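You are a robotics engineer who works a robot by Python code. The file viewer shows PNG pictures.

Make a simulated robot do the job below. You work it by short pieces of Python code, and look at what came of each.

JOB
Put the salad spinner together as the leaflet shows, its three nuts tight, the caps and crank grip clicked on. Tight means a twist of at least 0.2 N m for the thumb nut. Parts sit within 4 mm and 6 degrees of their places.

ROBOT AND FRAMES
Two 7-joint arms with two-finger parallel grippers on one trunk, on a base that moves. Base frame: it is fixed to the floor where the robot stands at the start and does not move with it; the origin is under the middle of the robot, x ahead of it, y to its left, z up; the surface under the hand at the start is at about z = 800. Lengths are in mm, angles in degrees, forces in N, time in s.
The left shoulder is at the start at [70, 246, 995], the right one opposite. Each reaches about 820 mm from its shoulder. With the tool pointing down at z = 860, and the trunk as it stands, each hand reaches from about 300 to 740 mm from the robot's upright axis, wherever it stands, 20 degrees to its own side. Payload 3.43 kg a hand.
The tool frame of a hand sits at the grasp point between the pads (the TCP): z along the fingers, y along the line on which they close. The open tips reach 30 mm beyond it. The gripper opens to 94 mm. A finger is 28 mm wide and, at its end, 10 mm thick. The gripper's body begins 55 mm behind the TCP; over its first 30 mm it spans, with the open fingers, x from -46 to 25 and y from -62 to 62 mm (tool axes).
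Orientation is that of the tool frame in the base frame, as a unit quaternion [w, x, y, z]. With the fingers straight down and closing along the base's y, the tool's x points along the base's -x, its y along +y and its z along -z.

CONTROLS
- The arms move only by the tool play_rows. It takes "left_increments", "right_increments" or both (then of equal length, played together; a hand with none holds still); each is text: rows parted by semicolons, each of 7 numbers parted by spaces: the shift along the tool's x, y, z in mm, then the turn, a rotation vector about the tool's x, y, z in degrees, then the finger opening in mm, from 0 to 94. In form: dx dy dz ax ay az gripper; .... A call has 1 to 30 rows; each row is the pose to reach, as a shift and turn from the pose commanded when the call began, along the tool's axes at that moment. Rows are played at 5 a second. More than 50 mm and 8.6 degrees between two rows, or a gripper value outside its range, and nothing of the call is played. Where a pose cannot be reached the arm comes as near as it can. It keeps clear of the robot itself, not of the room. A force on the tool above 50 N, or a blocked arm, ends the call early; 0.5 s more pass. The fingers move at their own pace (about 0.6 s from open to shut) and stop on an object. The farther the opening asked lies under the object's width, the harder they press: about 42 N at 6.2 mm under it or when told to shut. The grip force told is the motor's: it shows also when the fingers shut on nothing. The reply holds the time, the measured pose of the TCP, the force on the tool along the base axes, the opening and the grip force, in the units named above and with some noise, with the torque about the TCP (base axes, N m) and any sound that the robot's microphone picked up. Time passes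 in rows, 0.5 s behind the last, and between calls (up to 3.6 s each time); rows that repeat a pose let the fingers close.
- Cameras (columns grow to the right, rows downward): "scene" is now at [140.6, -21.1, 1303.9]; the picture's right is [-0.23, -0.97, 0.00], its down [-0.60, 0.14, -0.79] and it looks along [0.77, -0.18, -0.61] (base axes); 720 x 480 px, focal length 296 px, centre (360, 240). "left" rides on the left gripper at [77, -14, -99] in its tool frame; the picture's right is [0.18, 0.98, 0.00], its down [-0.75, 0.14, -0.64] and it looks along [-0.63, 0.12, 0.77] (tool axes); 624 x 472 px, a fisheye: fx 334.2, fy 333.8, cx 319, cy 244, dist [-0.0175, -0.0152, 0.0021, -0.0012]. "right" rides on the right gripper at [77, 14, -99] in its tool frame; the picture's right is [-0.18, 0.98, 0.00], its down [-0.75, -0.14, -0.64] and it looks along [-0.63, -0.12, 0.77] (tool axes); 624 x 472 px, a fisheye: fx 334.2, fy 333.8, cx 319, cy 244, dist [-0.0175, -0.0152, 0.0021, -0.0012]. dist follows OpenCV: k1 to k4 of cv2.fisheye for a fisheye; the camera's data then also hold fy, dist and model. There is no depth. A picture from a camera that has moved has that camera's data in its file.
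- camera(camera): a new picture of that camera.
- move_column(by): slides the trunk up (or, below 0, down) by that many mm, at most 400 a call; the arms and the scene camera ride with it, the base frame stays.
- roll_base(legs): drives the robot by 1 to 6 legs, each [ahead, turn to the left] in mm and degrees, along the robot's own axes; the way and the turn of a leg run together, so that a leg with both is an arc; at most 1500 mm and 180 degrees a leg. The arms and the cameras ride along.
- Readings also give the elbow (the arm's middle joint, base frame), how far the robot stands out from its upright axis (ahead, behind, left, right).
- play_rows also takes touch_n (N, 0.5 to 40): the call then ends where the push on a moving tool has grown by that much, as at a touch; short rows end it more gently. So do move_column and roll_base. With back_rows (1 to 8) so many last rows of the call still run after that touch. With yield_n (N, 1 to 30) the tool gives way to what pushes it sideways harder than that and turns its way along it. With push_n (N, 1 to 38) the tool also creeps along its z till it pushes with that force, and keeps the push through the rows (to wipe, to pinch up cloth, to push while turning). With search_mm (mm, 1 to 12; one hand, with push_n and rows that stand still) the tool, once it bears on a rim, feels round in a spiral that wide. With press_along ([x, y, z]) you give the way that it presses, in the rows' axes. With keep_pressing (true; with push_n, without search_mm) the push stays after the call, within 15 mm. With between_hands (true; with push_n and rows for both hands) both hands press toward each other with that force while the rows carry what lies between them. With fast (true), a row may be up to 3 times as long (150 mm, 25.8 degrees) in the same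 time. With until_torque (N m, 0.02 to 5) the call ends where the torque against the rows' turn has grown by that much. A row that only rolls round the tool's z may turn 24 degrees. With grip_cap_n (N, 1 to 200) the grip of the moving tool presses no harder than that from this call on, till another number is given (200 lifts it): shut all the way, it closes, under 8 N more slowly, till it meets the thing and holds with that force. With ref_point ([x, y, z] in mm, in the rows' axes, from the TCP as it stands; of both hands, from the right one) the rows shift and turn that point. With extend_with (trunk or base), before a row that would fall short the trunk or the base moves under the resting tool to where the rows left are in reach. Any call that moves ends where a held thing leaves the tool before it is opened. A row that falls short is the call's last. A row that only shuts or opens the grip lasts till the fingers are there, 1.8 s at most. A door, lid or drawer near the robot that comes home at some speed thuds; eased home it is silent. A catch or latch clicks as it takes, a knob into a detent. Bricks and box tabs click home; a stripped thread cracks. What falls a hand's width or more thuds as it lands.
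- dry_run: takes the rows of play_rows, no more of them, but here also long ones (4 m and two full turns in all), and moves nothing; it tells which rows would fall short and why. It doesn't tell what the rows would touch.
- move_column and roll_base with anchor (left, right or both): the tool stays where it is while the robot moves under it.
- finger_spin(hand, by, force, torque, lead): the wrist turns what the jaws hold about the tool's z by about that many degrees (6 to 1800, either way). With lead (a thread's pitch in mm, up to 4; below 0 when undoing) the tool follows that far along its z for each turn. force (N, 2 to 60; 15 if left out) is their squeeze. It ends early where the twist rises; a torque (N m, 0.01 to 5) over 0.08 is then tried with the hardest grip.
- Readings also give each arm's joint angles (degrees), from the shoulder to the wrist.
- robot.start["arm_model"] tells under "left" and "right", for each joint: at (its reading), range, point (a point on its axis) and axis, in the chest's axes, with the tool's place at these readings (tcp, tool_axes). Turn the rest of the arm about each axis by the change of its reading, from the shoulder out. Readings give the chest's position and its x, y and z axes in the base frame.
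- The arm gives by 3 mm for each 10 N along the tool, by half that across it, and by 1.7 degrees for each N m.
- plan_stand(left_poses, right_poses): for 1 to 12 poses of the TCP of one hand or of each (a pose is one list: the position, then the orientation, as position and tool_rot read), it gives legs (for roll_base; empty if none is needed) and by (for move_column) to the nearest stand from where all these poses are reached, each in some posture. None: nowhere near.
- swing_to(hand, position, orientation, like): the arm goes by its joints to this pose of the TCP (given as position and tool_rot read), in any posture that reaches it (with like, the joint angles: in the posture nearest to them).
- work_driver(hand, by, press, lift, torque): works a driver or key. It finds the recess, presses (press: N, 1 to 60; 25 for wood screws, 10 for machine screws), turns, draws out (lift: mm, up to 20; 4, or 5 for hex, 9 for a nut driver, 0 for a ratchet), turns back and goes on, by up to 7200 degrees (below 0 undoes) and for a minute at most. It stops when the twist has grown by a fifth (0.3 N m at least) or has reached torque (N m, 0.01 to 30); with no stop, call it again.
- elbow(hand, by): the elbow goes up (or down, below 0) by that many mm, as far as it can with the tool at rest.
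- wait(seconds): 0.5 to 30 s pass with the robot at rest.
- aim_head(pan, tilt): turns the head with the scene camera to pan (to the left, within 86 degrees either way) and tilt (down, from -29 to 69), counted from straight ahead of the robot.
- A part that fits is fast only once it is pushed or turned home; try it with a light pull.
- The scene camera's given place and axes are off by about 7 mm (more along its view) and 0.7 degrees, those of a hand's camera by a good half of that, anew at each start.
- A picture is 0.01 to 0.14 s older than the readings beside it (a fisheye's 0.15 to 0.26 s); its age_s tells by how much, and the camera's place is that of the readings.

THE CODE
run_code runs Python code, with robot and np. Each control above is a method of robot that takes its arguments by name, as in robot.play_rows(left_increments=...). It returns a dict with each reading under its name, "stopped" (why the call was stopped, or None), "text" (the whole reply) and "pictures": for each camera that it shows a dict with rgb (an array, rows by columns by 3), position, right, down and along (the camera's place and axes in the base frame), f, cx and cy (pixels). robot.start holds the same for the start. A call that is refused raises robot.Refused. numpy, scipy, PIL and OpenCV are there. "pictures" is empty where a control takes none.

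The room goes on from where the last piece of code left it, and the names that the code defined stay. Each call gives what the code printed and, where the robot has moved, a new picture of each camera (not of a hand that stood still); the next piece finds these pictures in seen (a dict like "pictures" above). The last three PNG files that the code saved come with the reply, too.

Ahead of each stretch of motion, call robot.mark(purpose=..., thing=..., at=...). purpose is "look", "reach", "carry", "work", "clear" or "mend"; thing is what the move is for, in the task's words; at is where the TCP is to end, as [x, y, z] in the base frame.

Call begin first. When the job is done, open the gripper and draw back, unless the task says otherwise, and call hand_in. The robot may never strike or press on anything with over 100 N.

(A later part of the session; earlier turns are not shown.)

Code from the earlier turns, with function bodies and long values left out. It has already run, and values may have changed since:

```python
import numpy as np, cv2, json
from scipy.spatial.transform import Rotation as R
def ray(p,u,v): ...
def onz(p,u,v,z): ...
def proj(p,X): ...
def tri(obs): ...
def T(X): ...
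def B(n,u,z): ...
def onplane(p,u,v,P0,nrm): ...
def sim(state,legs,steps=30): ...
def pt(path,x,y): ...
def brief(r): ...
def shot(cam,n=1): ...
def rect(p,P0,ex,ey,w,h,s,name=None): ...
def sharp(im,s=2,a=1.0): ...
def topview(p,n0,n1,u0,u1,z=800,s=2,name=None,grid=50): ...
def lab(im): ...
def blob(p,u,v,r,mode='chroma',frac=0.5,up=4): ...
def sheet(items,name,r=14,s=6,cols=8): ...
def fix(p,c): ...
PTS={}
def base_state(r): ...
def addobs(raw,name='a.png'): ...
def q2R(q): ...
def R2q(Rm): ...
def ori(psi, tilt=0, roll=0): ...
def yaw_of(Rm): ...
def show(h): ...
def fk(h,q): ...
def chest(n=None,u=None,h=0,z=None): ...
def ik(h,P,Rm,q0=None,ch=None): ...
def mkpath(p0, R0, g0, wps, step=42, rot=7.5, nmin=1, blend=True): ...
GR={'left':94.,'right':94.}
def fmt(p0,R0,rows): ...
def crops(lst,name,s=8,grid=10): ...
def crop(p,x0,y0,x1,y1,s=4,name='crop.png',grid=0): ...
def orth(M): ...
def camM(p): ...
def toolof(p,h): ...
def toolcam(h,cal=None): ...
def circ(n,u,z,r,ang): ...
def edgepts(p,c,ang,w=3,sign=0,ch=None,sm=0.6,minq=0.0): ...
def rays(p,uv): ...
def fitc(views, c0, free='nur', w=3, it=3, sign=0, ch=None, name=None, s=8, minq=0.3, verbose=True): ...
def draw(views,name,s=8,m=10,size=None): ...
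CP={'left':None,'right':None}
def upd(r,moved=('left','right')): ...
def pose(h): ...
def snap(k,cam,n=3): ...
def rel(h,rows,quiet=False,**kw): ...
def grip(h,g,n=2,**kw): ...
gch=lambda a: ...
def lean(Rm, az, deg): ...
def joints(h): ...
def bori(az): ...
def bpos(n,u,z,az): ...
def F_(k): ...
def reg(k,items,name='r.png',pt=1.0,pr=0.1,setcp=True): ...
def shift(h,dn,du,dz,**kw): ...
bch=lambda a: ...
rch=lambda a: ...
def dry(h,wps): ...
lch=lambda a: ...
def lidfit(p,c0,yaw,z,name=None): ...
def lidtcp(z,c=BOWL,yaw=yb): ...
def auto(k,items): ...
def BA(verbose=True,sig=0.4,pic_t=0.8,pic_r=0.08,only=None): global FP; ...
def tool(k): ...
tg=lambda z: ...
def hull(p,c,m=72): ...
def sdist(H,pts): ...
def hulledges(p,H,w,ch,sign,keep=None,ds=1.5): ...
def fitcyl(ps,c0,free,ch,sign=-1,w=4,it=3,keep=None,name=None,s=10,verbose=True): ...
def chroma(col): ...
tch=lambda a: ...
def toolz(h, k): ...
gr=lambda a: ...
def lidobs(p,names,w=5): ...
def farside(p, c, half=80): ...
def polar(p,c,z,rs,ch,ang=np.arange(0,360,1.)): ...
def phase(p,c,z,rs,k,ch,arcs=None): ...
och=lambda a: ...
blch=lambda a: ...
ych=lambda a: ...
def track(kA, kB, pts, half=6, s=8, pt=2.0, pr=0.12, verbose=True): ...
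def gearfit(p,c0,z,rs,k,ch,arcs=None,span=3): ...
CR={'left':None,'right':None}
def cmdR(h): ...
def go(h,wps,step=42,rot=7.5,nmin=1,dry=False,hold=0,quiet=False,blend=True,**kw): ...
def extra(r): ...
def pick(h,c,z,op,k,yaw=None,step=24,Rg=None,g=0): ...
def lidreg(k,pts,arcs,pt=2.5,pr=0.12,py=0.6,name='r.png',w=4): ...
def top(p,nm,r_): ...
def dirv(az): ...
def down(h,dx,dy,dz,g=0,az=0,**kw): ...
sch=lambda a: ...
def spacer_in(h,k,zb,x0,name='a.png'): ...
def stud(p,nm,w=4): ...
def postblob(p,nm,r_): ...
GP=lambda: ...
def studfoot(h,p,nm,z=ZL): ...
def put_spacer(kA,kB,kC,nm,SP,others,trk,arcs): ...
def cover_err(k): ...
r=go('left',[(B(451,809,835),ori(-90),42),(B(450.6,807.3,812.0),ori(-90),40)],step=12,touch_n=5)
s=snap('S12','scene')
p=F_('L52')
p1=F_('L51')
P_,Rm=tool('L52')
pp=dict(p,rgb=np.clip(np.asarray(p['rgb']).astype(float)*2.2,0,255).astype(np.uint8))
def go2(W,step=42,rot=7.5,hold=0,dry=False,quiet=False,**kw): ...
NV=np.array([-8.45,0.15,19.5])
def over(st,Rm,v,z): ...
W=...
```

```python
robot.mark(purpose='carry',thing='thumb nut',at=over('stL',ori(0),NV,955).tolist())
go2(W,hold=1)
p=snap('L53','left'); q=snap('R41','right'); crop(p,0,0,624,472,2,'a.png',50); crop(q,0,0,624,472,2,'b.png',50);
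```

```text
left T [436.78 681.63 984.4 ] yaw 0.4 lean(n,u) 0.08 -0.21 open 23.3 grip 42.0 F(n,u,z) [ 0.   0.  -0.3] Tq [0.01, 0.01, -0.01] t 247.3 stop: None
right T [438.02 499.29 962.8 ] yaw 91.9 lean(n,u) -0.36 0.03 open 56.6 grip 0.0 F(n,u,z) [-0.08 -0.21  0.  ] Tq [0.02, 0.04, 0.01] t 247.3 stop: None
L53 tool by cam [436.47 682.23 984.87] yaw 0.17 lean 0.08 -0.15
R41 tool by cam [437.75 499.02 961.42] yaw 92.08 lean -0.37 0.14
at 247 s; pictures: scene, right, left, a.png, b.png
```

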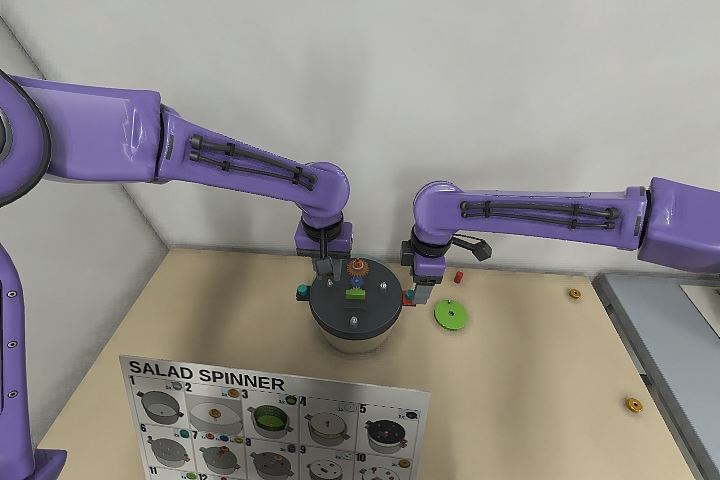

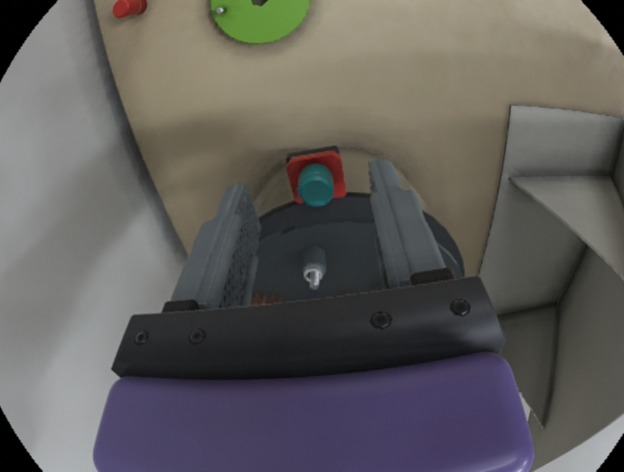

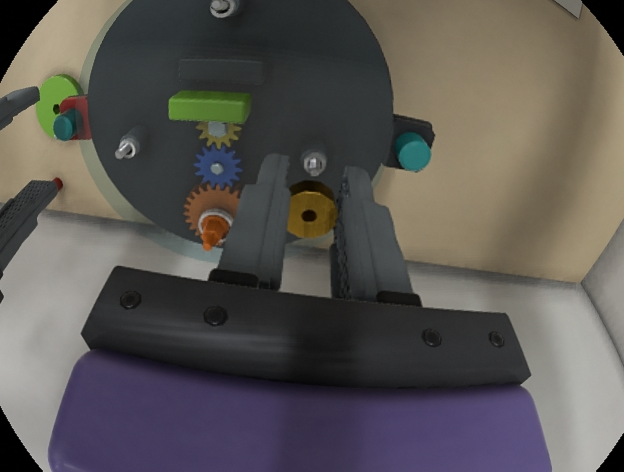

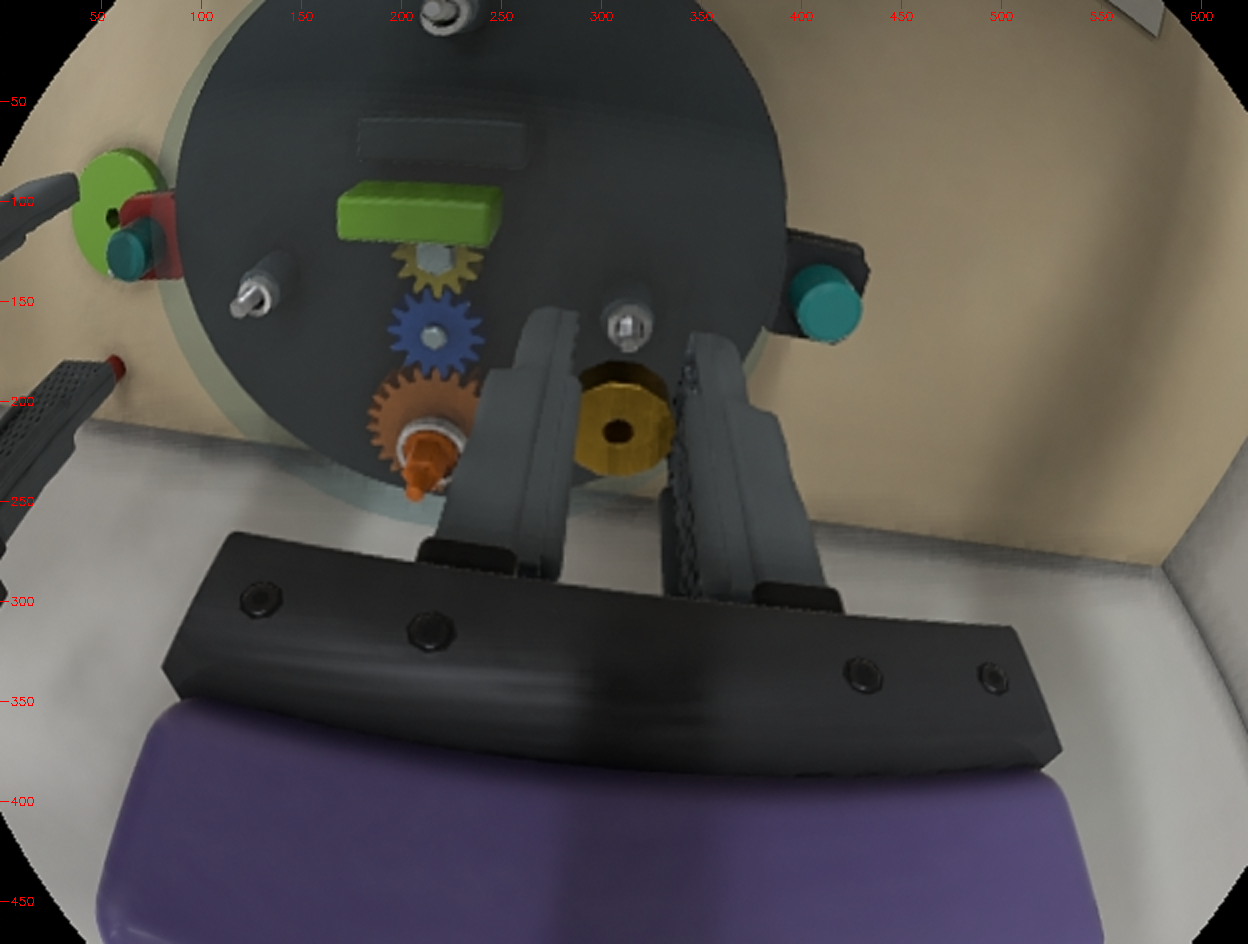

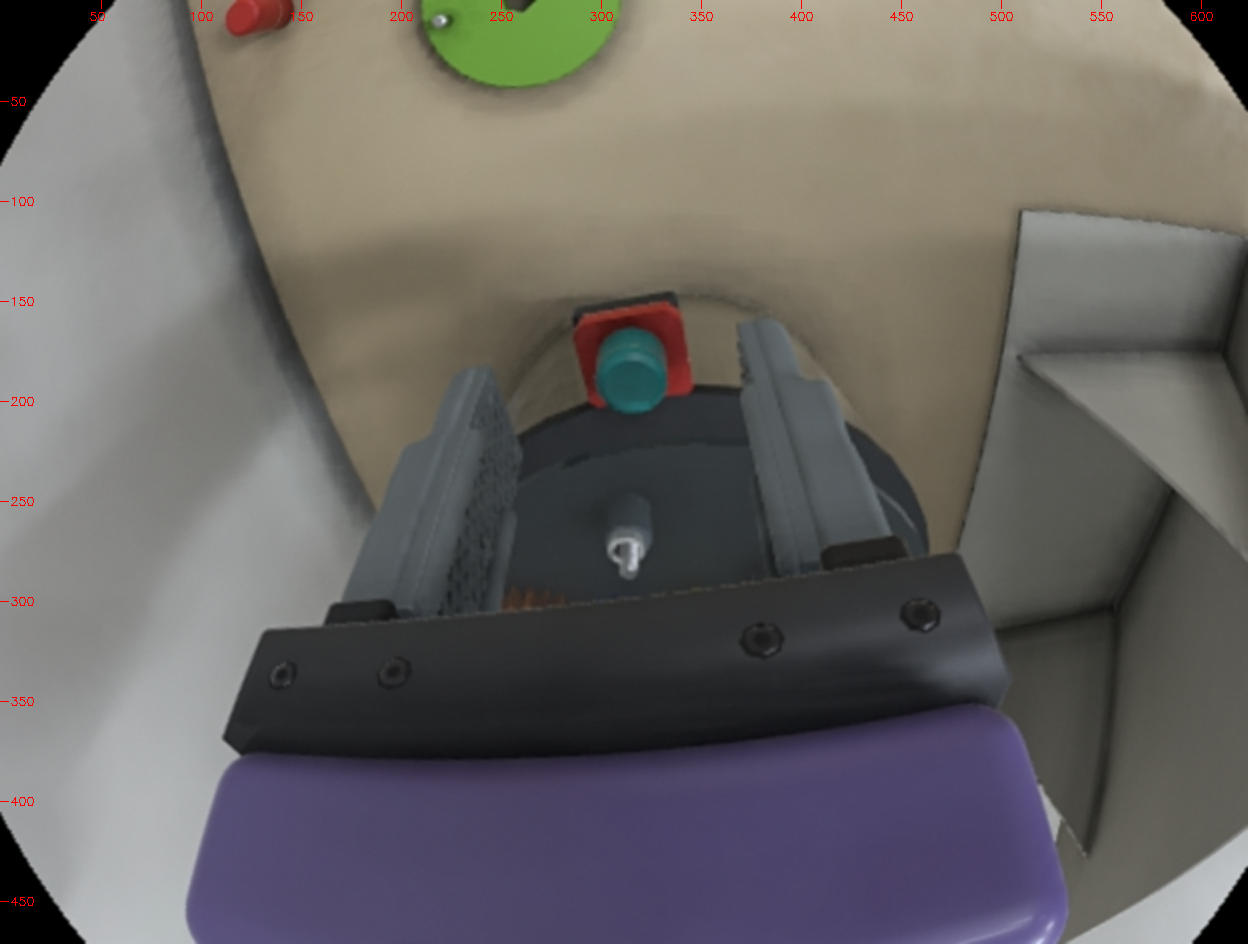

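```python
crops([(q,275,135,85,95),(F_('L48'),105,105,65,70)],'a.png',s=9)
print(proj(p,[PTS['stL'],PTS['stR'],PTS['stN']]), proj(q,PTS['stR']))
crops([(p,295,145,36,36),(p,108,132,36,36),(p,202,0,36,30),(q,296,262,36,36)],'b.png',s=10)
```

```text
[[314.01 171.14]
 [119.29 154.7 ]
 [216.97   4.37]] [311.8  286.14]
at 247 s; pictures: a.png, b.png
```

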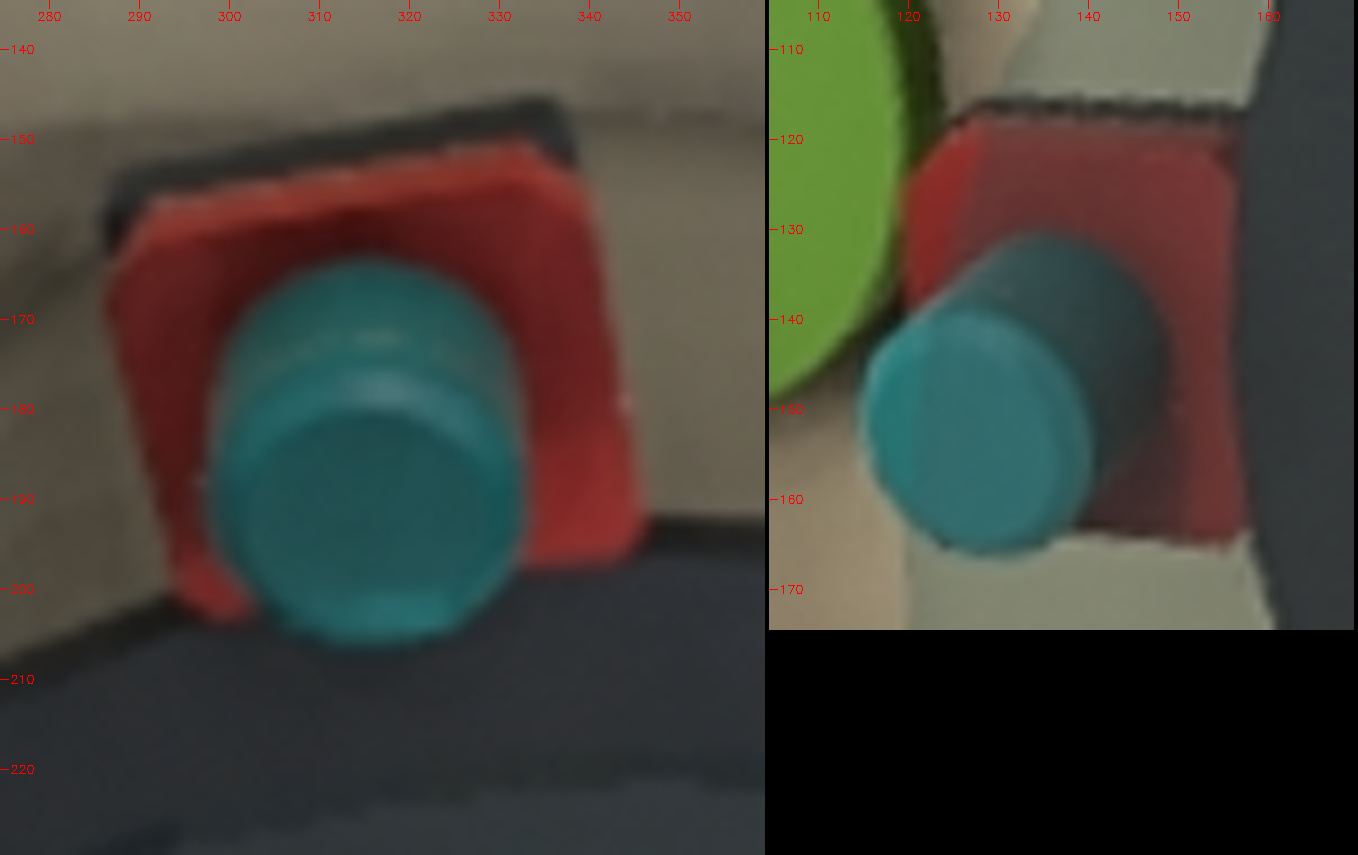

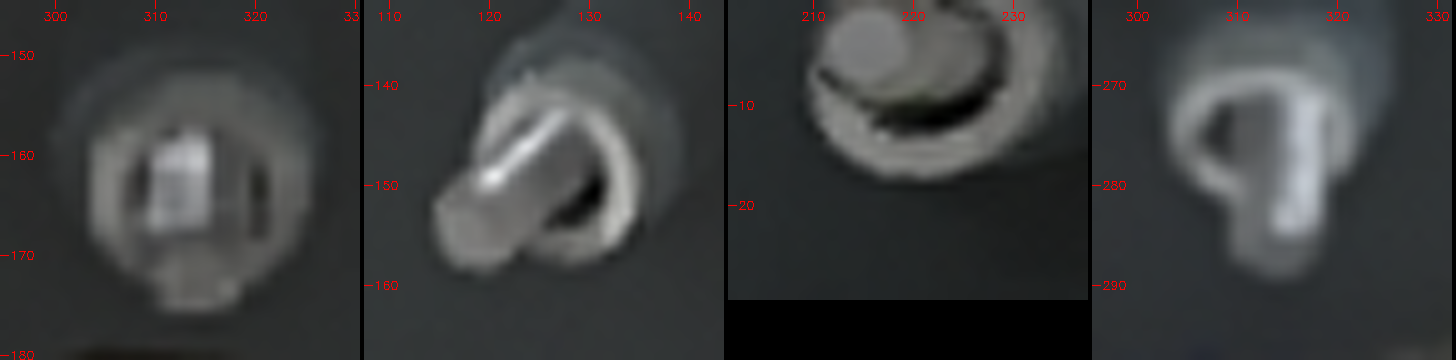

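```python
p=lidreg('L53',[('stL',(314.0,171.7)),('stR',(118.6,154.4)),('stN',(215.3,4.0))],[(100,150),(230,255),(290,330)])
l48=F_('L48')
for a,b in [((332.3,153),(120.3,126)),((338.5,158),(126.5,120))]:
    print(tri([(q,*a),(l48,*b)]))
for z in (880,884,888):
    print(z,[T(onz(q,*uv,z))[:2].round(1).tolist() for uv in [(293,161),(332.3,153),(338.5,158),(286.5,168),(346,191),(294,198)]])
print('stR in R41',T(onz(q,313.5,285.6,924.3)))
```

```text
lidreg L53 pt res px [-0.2, -0.3, 0.1, 0.7, 0.8, 0.2] edge mad 0.14 33 tool [436.72 682.51 984.19] shift [ 0.24  0.28 -0.68] dyaw -0.10
(array([1110.48,  -91.66,  893.25]), [array([-1.5,  0.9]), array([-0.4, -1.4])])
(array([1110.77,  -86.12,  891.48]), [array([-0.8,  0.5]), array([-0.2, -0.8])])
880 [[450.2, 504.0], [425.6, 502.2], [422.3, 506.1], [455.2, 508.1], [420.2, 530.6], [454.7, 530.9]]
884 [[449.6, 502.1], [425.5, 500.3], [422.3, 504.2], [454.5, 506.2], [420.2, 528.1], [454.0, 528.4]]
888 [[449.0, 500.2], [425.5, 498.5], [422.3, 502.3], [453.7, 504.2], [420.3, 525.7], [453.3, 526.0]]
stR in R41 [447.36 568.98 924.3 ]
at 247 s; pictures: r.png
```

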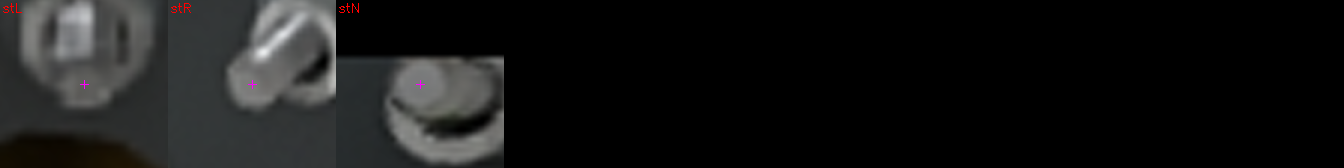

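```python
robot.mark(purpose='reach',thing='red tab (to steady the spinner)',at=B(437.6,504,913).tolist())
r=go('right',[(B(437.6,504,913),ori(92),46)],step=24)
grip('right',0,1)
q=snap('R42','right'); p=snap('L54','left')
crops([(q,250,150,140,110)],'a.png',s=7)
crops([(p,295,145,36,36),(p,108,132,36,36),(p,202,0,36,30)],'b.png',s=10)
show('left')
```

```text
right T [437.58 504.97 913.4 ] yaw 91.8 lean(n,u) -0.11 0.04 open 45.8 grip 0.1 F(n,u,z) [ 0.55 -0.31 -1.1 ] Tq [0.01, 0.03, -0.01] t 248.9 stop: None
right T [437.65 505.04 913.6 ] yaw 91.8 lean(n,u) -0.11 0.04 open 31.9 grip 42.0 F(n,u,z) [ 2.42  0.31 -0.3 ] Tq [0.02, 0.05, -0.02] t 250.0 stop: None
R42 tool by cam [438.15 504.64 912.34] yaw 91.95 lean -0.07 0.04
L54 tool by cam [436.02 682.34 985.04] yaw 0.15 lean 0.06 -0.16
left T [436.02 682.34 985.04] yaw 0.2 lean(n,u) 0.06 -0.16 open 23.3 grip 42.1 F(n,u,z) [-0.57 -0.11 -0.2 ] Tq [0.02, -0.05, 0.03] t 250.0 stop: None
at 250 s; pictures: scene, right, a.png, b.png
```

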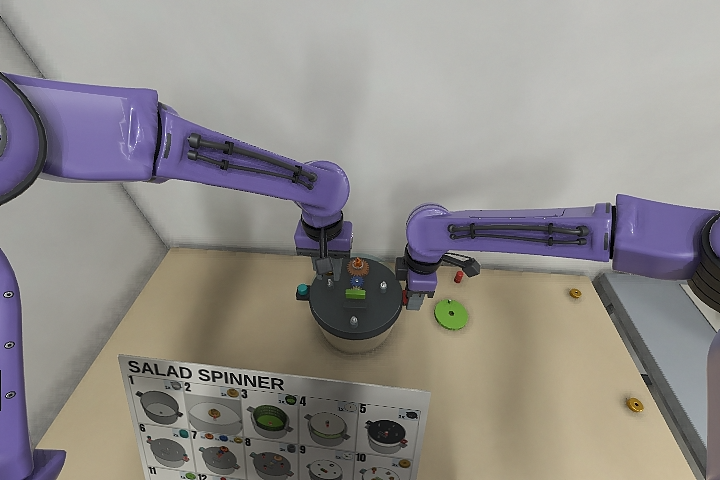

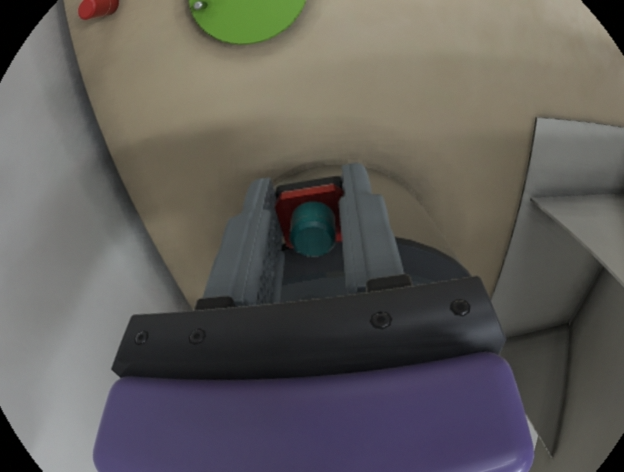

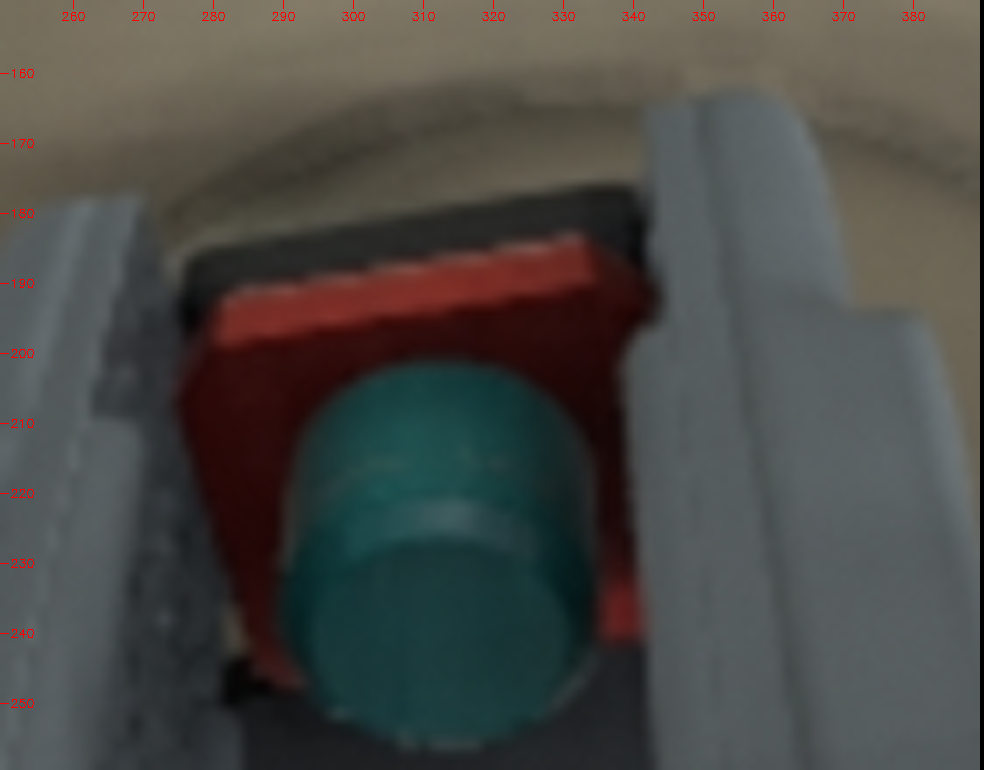

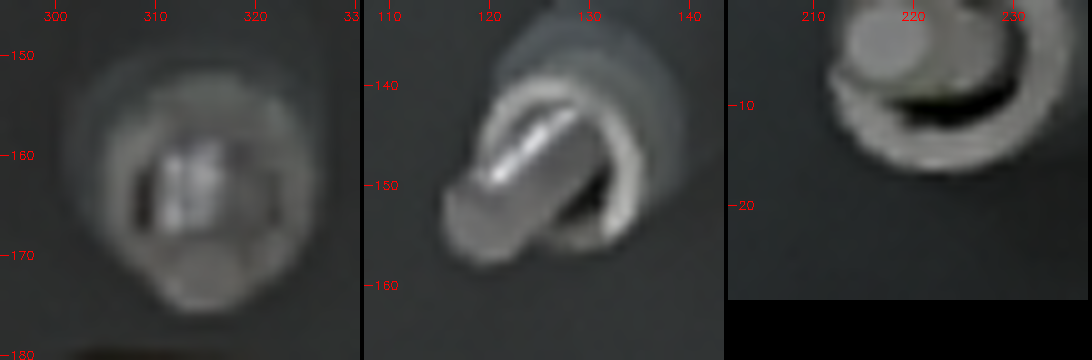

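```python
p=lidreg('L54',[('stL',(314.7,172.1)),('stR',(119.3,153.7)),('stN',(217.2,3.6))],[(100,150),(230,255),(290,330)],py=1.0)
def nutin(k,zt,xg,name='a.png',arc=(150,210)):
    p=F_(k); P_,Rm=tool(k); X=T(P_+Rm.apply([xg,0,zt]))
    a=fitc([(p,None)],(X[0],X[1],X[2],3.3),'nur',w=2.5,sign=1,ch=gr,name=name,s=14,verbose=False)
    v=Rm.inv().apply(B(*a[:3])-P_); print('bore',a.round(2),'in tool',v.round(2)); return v
v=nutin('L54',19.5,-8.4)
P_,Rm=tool('L54'); S=onz(p,314.7,172.1,924.3); print('stud',T(S),'in tool',Rm.inv().apply(S-P_).round(2))
pp=dict(p,rgb=np.clip(np.asarray(p['rgb']).astype(float)*1.6,0,255).astype(np.uint8)); crop(pp,275,145,345,245,9,'b.png',10);
```

```text
lidreg L54 pt res px [0.0, -0.3, -0.0, 0.7, 0.8, 0.2] edge mad 0.15 34 tool [436.7  682.03 984.  ] shift [ 0.67 -0.31 -1.04] dyaw 0.19
bore [445.15 682.21 964.5    3.28] in tool [-8.46  0.24 19.5 ]
stud [444.33 684.4  924.3 ] in tool [-7.65  2.66 59.69]
at 250 s; pictures: r.png, a.png, b.png
```

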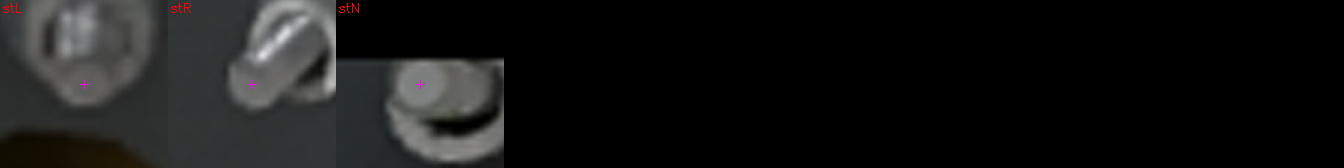

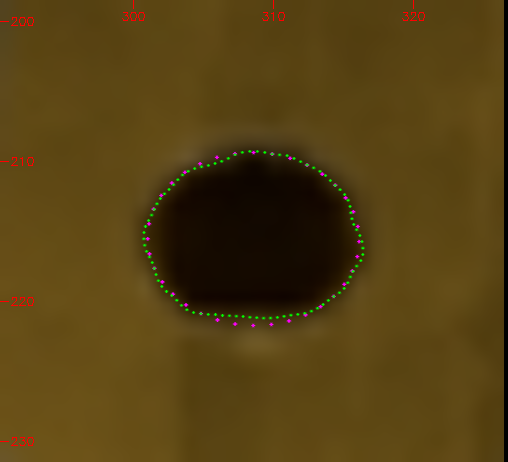

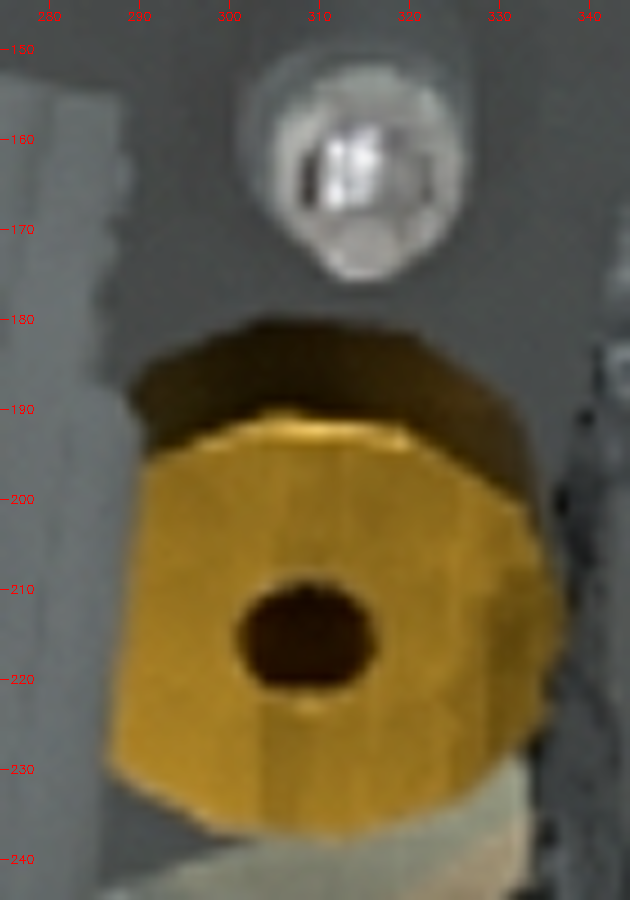

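```python
robot.mark(purpose='carry',thing='thumb nut',at=over('stL',ori(0),NV,955).tolist())
down('left',0.8,2.4,24)
p=snap('L55','left')
TP=[(B(429.5,742,909),12),(B(460.6,627.4,905),9),(B(448.5,569.3,918),9),(B(416,642,930),7),(B(416,610,930),7),(B(498.9,628.8,916),10),(B(438,511,909),10)]
p=track('L54','L55',TP)
def st_in_tool(k,st):
    P_,Rm=tool(k); w=Rm.inv().apply((PTS[st] if isinstance(st,str) else st)-P_); print('stud in tool',w.round(2)); return w
w=st_in_tool('L55',S); print('err',(w-v).round(2))
```

```text
left T [435.91 685.71 960.  ] yaw 0.2 lean(n,u) -0.02 -0.26 open 23.3 grip 41.9 F(n,u,z) [-0.36 -0.05  0.  ] Tq [0.01, -0.0, 0.01] t 251.4 stop: None
L55 tool by cam [435.6  685.54 959.65] yaw 0.24 lean 0.07 -0.19
track L54 L55 7 pts, max res px 0.66 tool [436.37 685.6  959.65]
stud in tool [-7.9  -1.1  35.37]
err [ 0.56 -1.34 15.87]
at 251 s; pictures: scene, left
```

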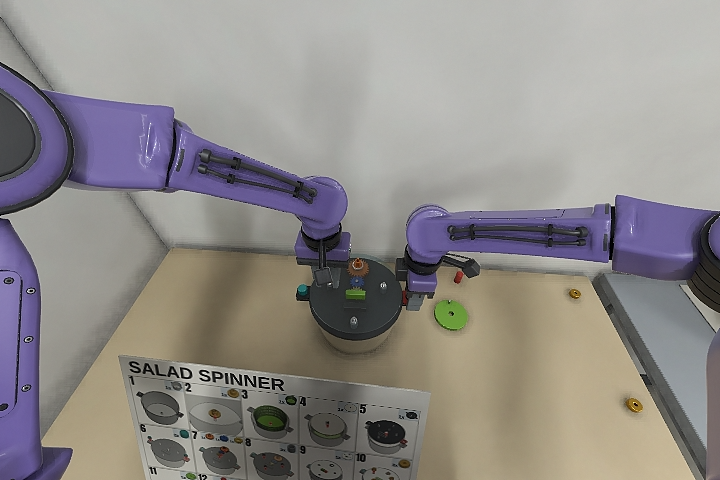

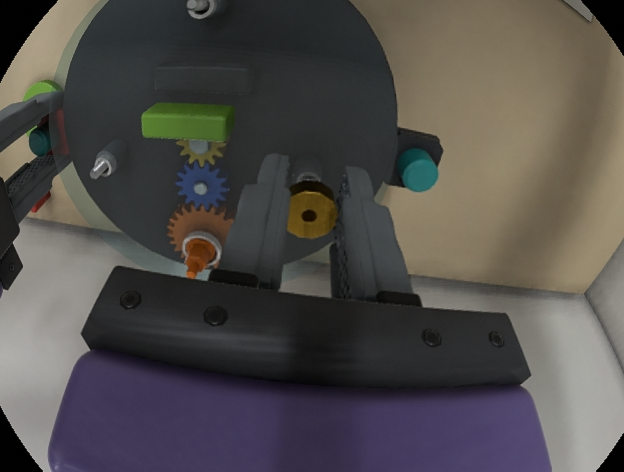

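```python
rel('left',[[0.55,-1.3,z,0,0,0,0] for z in (1,2.2,3.5,5,6.5,8,10)],touch_n=3)
p=snap('L56','left'); p=track('L54','L56',TP); w=st_in_tool('L56',S); v2=nutin('L56',19.5,-8.4,None); print('err',(w-v2).round(2))
```

```text
left T [435.64 686.   949.7 ] yaw 0.4 lean(n,u) 0.08 -0.21 open 23.3 grip 42.0 F(n,u,z) [ 2.26 -0.11 -2.8 ] Tq [0.01, -0.06, 0.02] t 253.7 stop: stopped in row 7 (left hand): the force on the tool changed by as much as was asked; the commanded pose now lies on the row's line, as far along as the tool got
L56 tool by cam [435.25 685.19 950.49] yaw 0.23 lean 0.09 -0.11
track L54 L56 7 pts, max res px 0.87 tool [436.35 684.61 950.42]
stud in tool [-7.9  -0.18 26.15]
bore [444.81 684.81 930.95   3.28] in tool [-8.4   0.21 19.5 ]
err [ 0.5  -0.39  6.65]
at 254 s; pictures: scene, left
```

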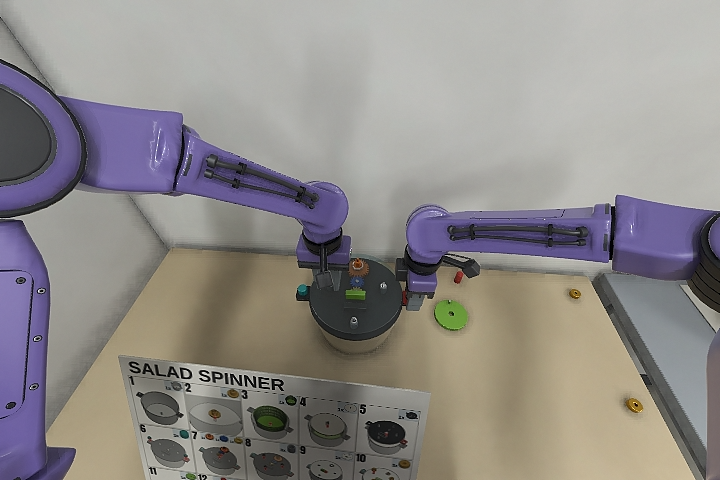

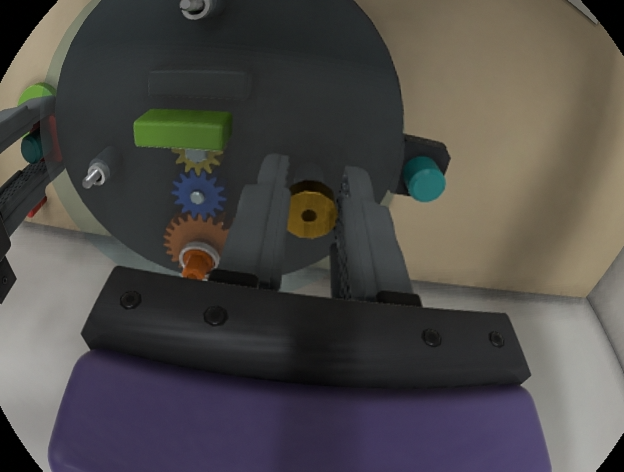

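```python
robot.mark(purpose='work',thing='thumb nut',at=B(444,684.4,949).tolist())
rows=[[0,0,0,0,0,a,0] for a in [4]+list(range(12,117,8))+[120]]
r=rel('left',rows,ref_point=[-8.4,0.2,25],push_n=4,until_torque=0.25)
CR['left']=CR['left']*R.from_euler('z',120,degrees=True)
p=snap('L57','left'); joints('left'); v2=nutin('L57',19.5,-8.4,None)
```

```text
left T [447.13 691.05 950.4 ] yaw -119.9 lean(n,u) -0.30 -0.20 open 23.3 grip 42.4 F(n,u,z) [-2.9  -3.05  2.7 ] Tq [-0.02, 0.01, 0.02] t 257.5 stop: None
L57 tool by cam [445.88 690.98 950.17] yaw -119.88 lean -0.39 -0.31
left q [123.0, 22.8, 47.8, 99.2, -40.2, -72.0, -43.0] elbow [ 262.  931. 1287.] wrist [ 447.  691. 1140.] stands [552.0, 272.0, 413.0, 423.0] chest [ -49.   589.6 1154.8]
bore [441.7  683.35 930.74   3.42] in tool [-8.54  0.24 19.5 ]
at 258 s; pictures: scene, left
```

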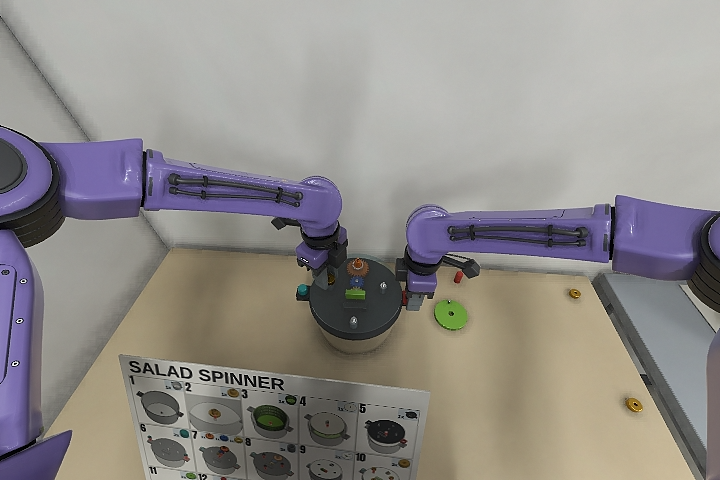

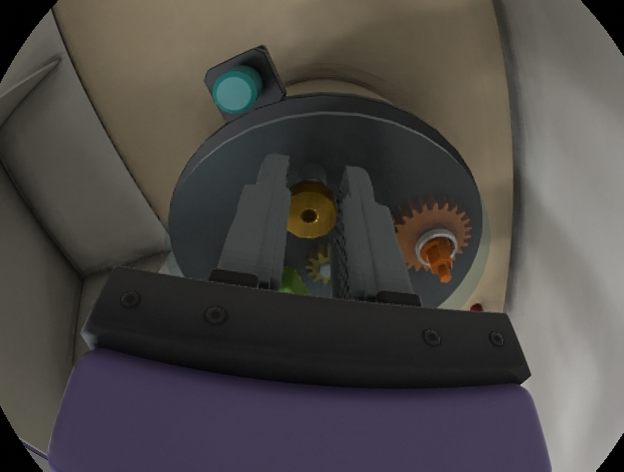

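```python
rel('left',[[0,0,0,0,0,0,33],[-4.5,0.1,0,0,0,0,33],[-9.0,0.2,0,0,0,0,33],[-9.0,0.2,0,0,0,0,33]])
p=snap('L58','left'); v2=nutin('L58',19.5,0,'a.png')
pp=dict(p,rgb=np.clip(np.asarray(p['rgb']).astype(float)*1.6,0,255).astype(np.uint8)); crop(pp,265,145,365,245,9,'b.png',10);
```

```text
left T [443.25 683.73 948.9 ] yaw -119.9 lean(n,u) -0.30 -0.20 open 33.1 grip 0.0 F(n,u,z) [ 0.4  -0.44 -0.2 ] Tq [0.0, 0.0, 0.0] t 259.2 stop: None
L58 tool by cam [442.89 684.27 948.1 ] yaw -119.79 lean -0.32 -0.20
bore [442.31 683.62 928.6    2.81] in tool [-0.75 -0.12 19.5 ]
at 259 s; pictures: scene, left, a.png, b.png
```

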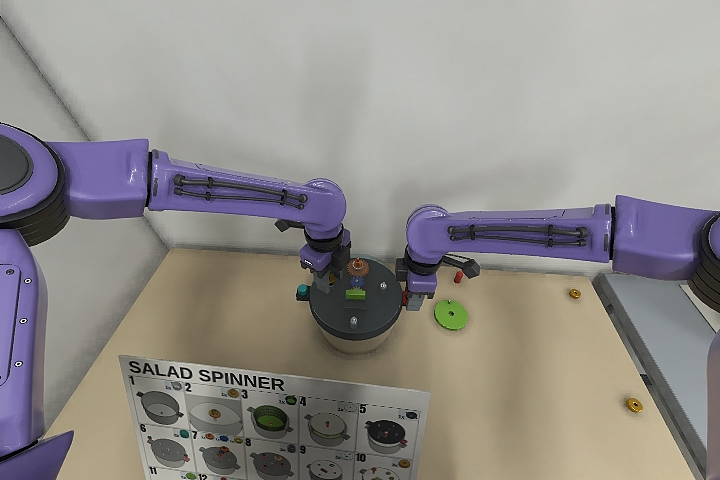

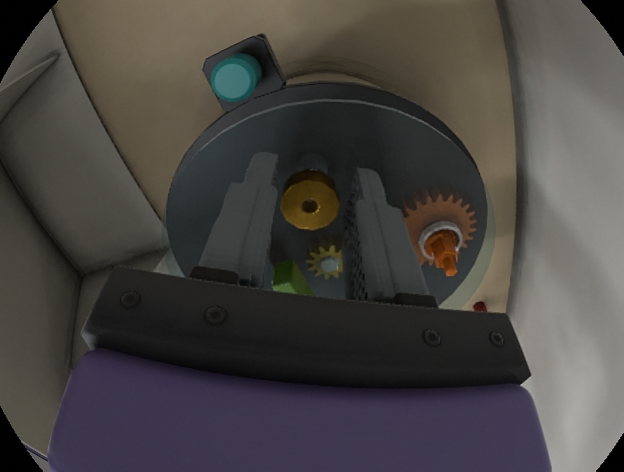

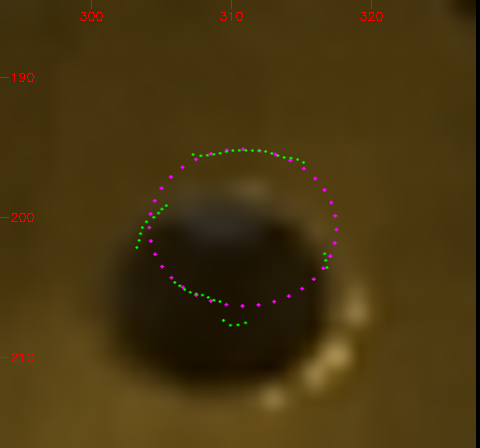

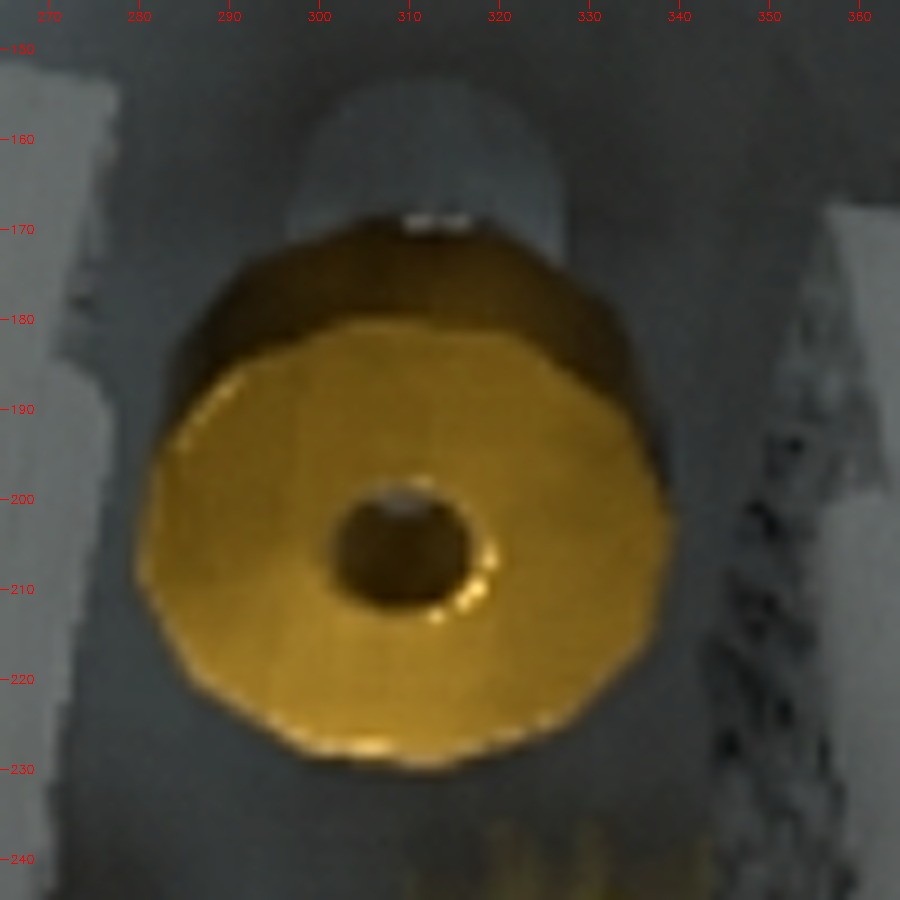

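```python
P_,Rm=tool('L58'); 
def intool(k,uv,zt):
    p=F_(k); P_,Rm=tool(k); d=Rm.inv().apply(ray(p,*uv)); o=Rm.inv().apply(np.array(p['position'])-P_); return (o+d*(zt-o[2])/d[2]).round(2)
for zt in (17,18,19.5): 
    x=intool('L58',(309.3,205.3),zt); X=T(P_+Rm.apply(x))
    c=fitc([(p,[(200,400)])],(X[0],X[1],X[2],12.3),'nur',w=2,ch=ych,verbose=False); print(zt,x,'rim',Rm.inv().apply(B(*c[:3])-P_).round(2),c[3].round(2))
p=track('L57','L58',[(B(429.5,742,909),12),(B(498.9,628.8,916),12),(B(500,650,903),8),(B(429.5,755,892),8)])
print(T(tool('L58')[0])-T(tool('L57')[0]), tool('L57')[1].inv().apply(tool('L58')[0]-tool('L57')[0]))
```

```text
17 [-1.47 -0.61 17.  ] rim [-1.72 -0.54 17.  ] 12.25
18 [-2.12 -0.52 18.  ] rim [-2.37 -0.44 18.  ] 12.36
19.5 [-3.09 -0.37 19.5 ] rim [-3.34 -0.3  19.5 ] 12.52
track L57 L58 4 pts, max res px 0.81 tool [443.13 685.2  948.62]
[-2.75 -5.78 -1.56] [-6.37  0.5   1.61]
at 259 s; pictures: none, as the robot has not moved
```

```python
rel('left',[[-2.2,-0.45,-1,0,0,0,33]]*2)
p=snap('L59','left'); p=track('L58','L59',[(B(429.5,742,909),12),(B(498.9,628.8,916),12),(B(500,650,903),8),(B(429.5,755,892),8),(B(442,684,930),10)])
d=tool('L58')[1].inv().apply(tool('L59')[0]-tool('L58')[0]); print(d)
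def nutrim(k,zt,xy=(0,0),name=None):
    p=F_(k); P_,Rm=tool(k); X=T(P_+Rm.apply([xy[0],xy[1],zt])); a=yaw_of(Rm)
    c=fitc([(p,[(a-100,a+100)])],(X[0],X[1],X[2],12.3),'nur',w=5,sign=-1,ch=ych,verbose=False,name=name); v=Rm.inv().apply(B(*c[:3])-P_); print('rim in tool',v.round(2),'r',c[3].round(2)); return v
nutrim('L59',17.9-d[2],name='a.png')
```

```text
left T [442.15 681.52 948.8 ] yaw -119.9 lean(n,u) -0.30 -0.20 open 33.1 grip 0.0 F(n,u,z) [-0.42  0.02 -0.4 ] Tq [-0.01, 0.0, 0.02] t 259.8 stop: None
L59 tool by cam [441.91 682.59 948.87] yaw -119.86 lean -0.39 -0.23
track L58 L59 5 pts, max res px 0.26 tool [442.07 683.1  948.88]
[-2.35  0.12 -0.25]
rim in tool [-0.06 -0.52 18.15] r 12.24
at 260 s; pictures: scene, a.png
```

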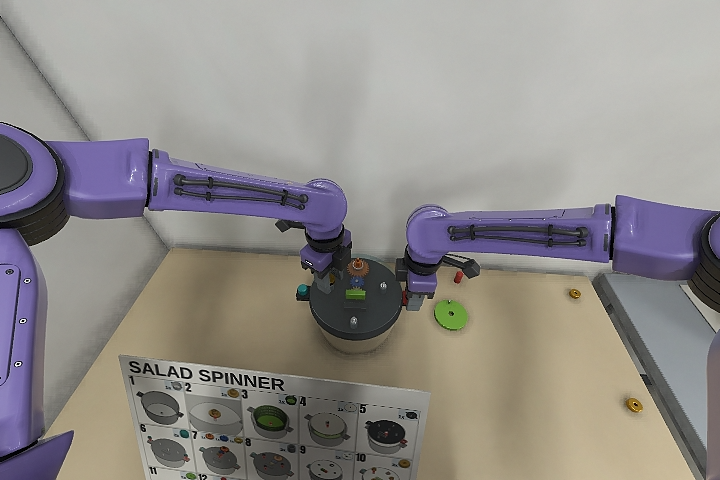

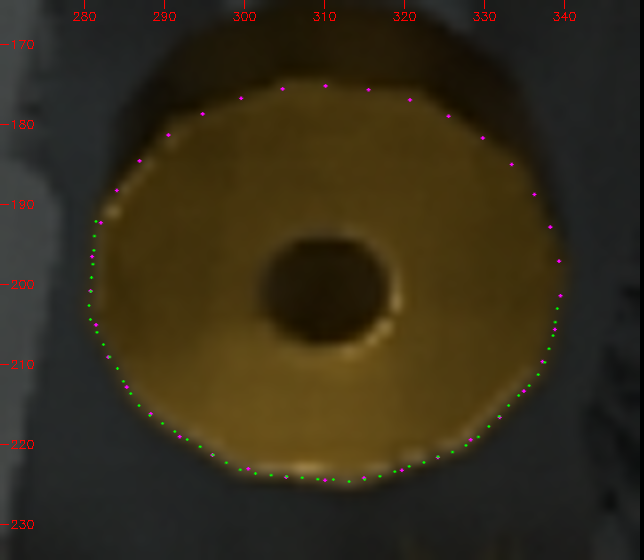

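```python
robot.mark(purpose='work',thing='thumb nut',at=B(443,683.5,946).tolist())
r=upd(robot.finger_spin(hand='left',by=720,force=15,torque=0.3,lead=0.7),moved=('left',)); print(r['text']); show('left'); show('right')
p=snap('L60','left'); joints('left')
pp=dict(p,rgb=np.clip(np.asarray(p['rgb']).astype(float)*1.6,0,255).astype(np.uint8)); crop(pp,265,145,365,245,9,'b.png',10);
```

```text
Traceback (most recent call last):
  File "code144", line 2, in <module>
    r=upd(robot.finger_spin(hand='left',by=720,force=15,torque=0.3,lead=0.7),moved=('left',)); print(r['text']); show('left'); show('right')
          ~~~~~~~~~~~~~~~~~^^^^^^^^^^^^^^^^^^^^^^^^^^^^^^^^^^^^^^^^^^^^^^^^^
Refused: the controller broke the call off; the robot may have moved
at 300 s; pictures: scene, left
```

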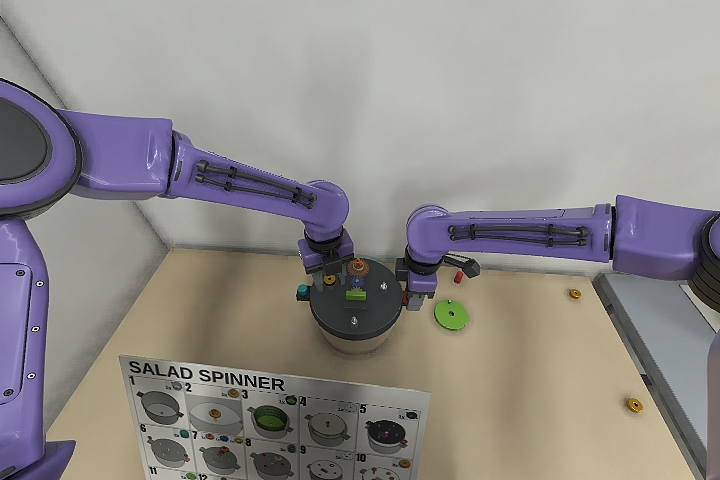

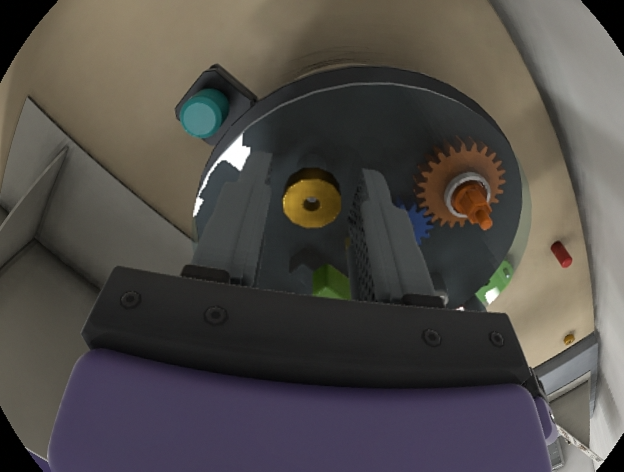

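```python
r=robot.camera(camera='left'); print(r['text']); upd(r)
p=snap('L60','left'); q=snap('R43','right'); s=snap('S13','scene'); show('left'); show('right'); joints('left')
pp=dict(p,rgb=np.clip(np.asarray(p['rgb']).astype(float)*1.3,0,255).astype(np.uint8)); crop(pp,255,145,375,245,9,'b.png',10); crop(s,280,220,440,340,7,'a.png',20);
```

```text
taken
L60 tool by cam [442.86 683.73 947.17] yaw -153.28 lean -0.16 -0.12
R43 tool by cam [438.38 504.05 913.84] yaw 91.88 lean -0.06 -0.04
left T [442.86 683.73 947.17] yaw -153.3 lean(n,u) -0.16 -0.12 open 33.1 grip 0.0 F(n,u,z) [-0.42  0.02 -0.4 ] Tq [-0.01, 0.0, 0.02] t 259.8 stop: None
right T [438.38 504.05 913.84] yaw 91.9 lean(n,u) -0.06 -0.04 open 31.9 grip 41.6 F(n,u,z) [ 2.05  1.46 -0.5 ] Tq [0.01, -0.62, -0.15] t 259.8 stop: None
left q [123.2, 21.6, 48.0, 99.7, -40.1, -71.4, -41.9] elbow [ 265.  923. 1288.] wrist [ 442.  683. 1138.] stands [547.0, 272.0, 407.0, 423.0] chest [ -48.6  590.7 1153.8]
at 300 s; pictures: b.png, a.png
```

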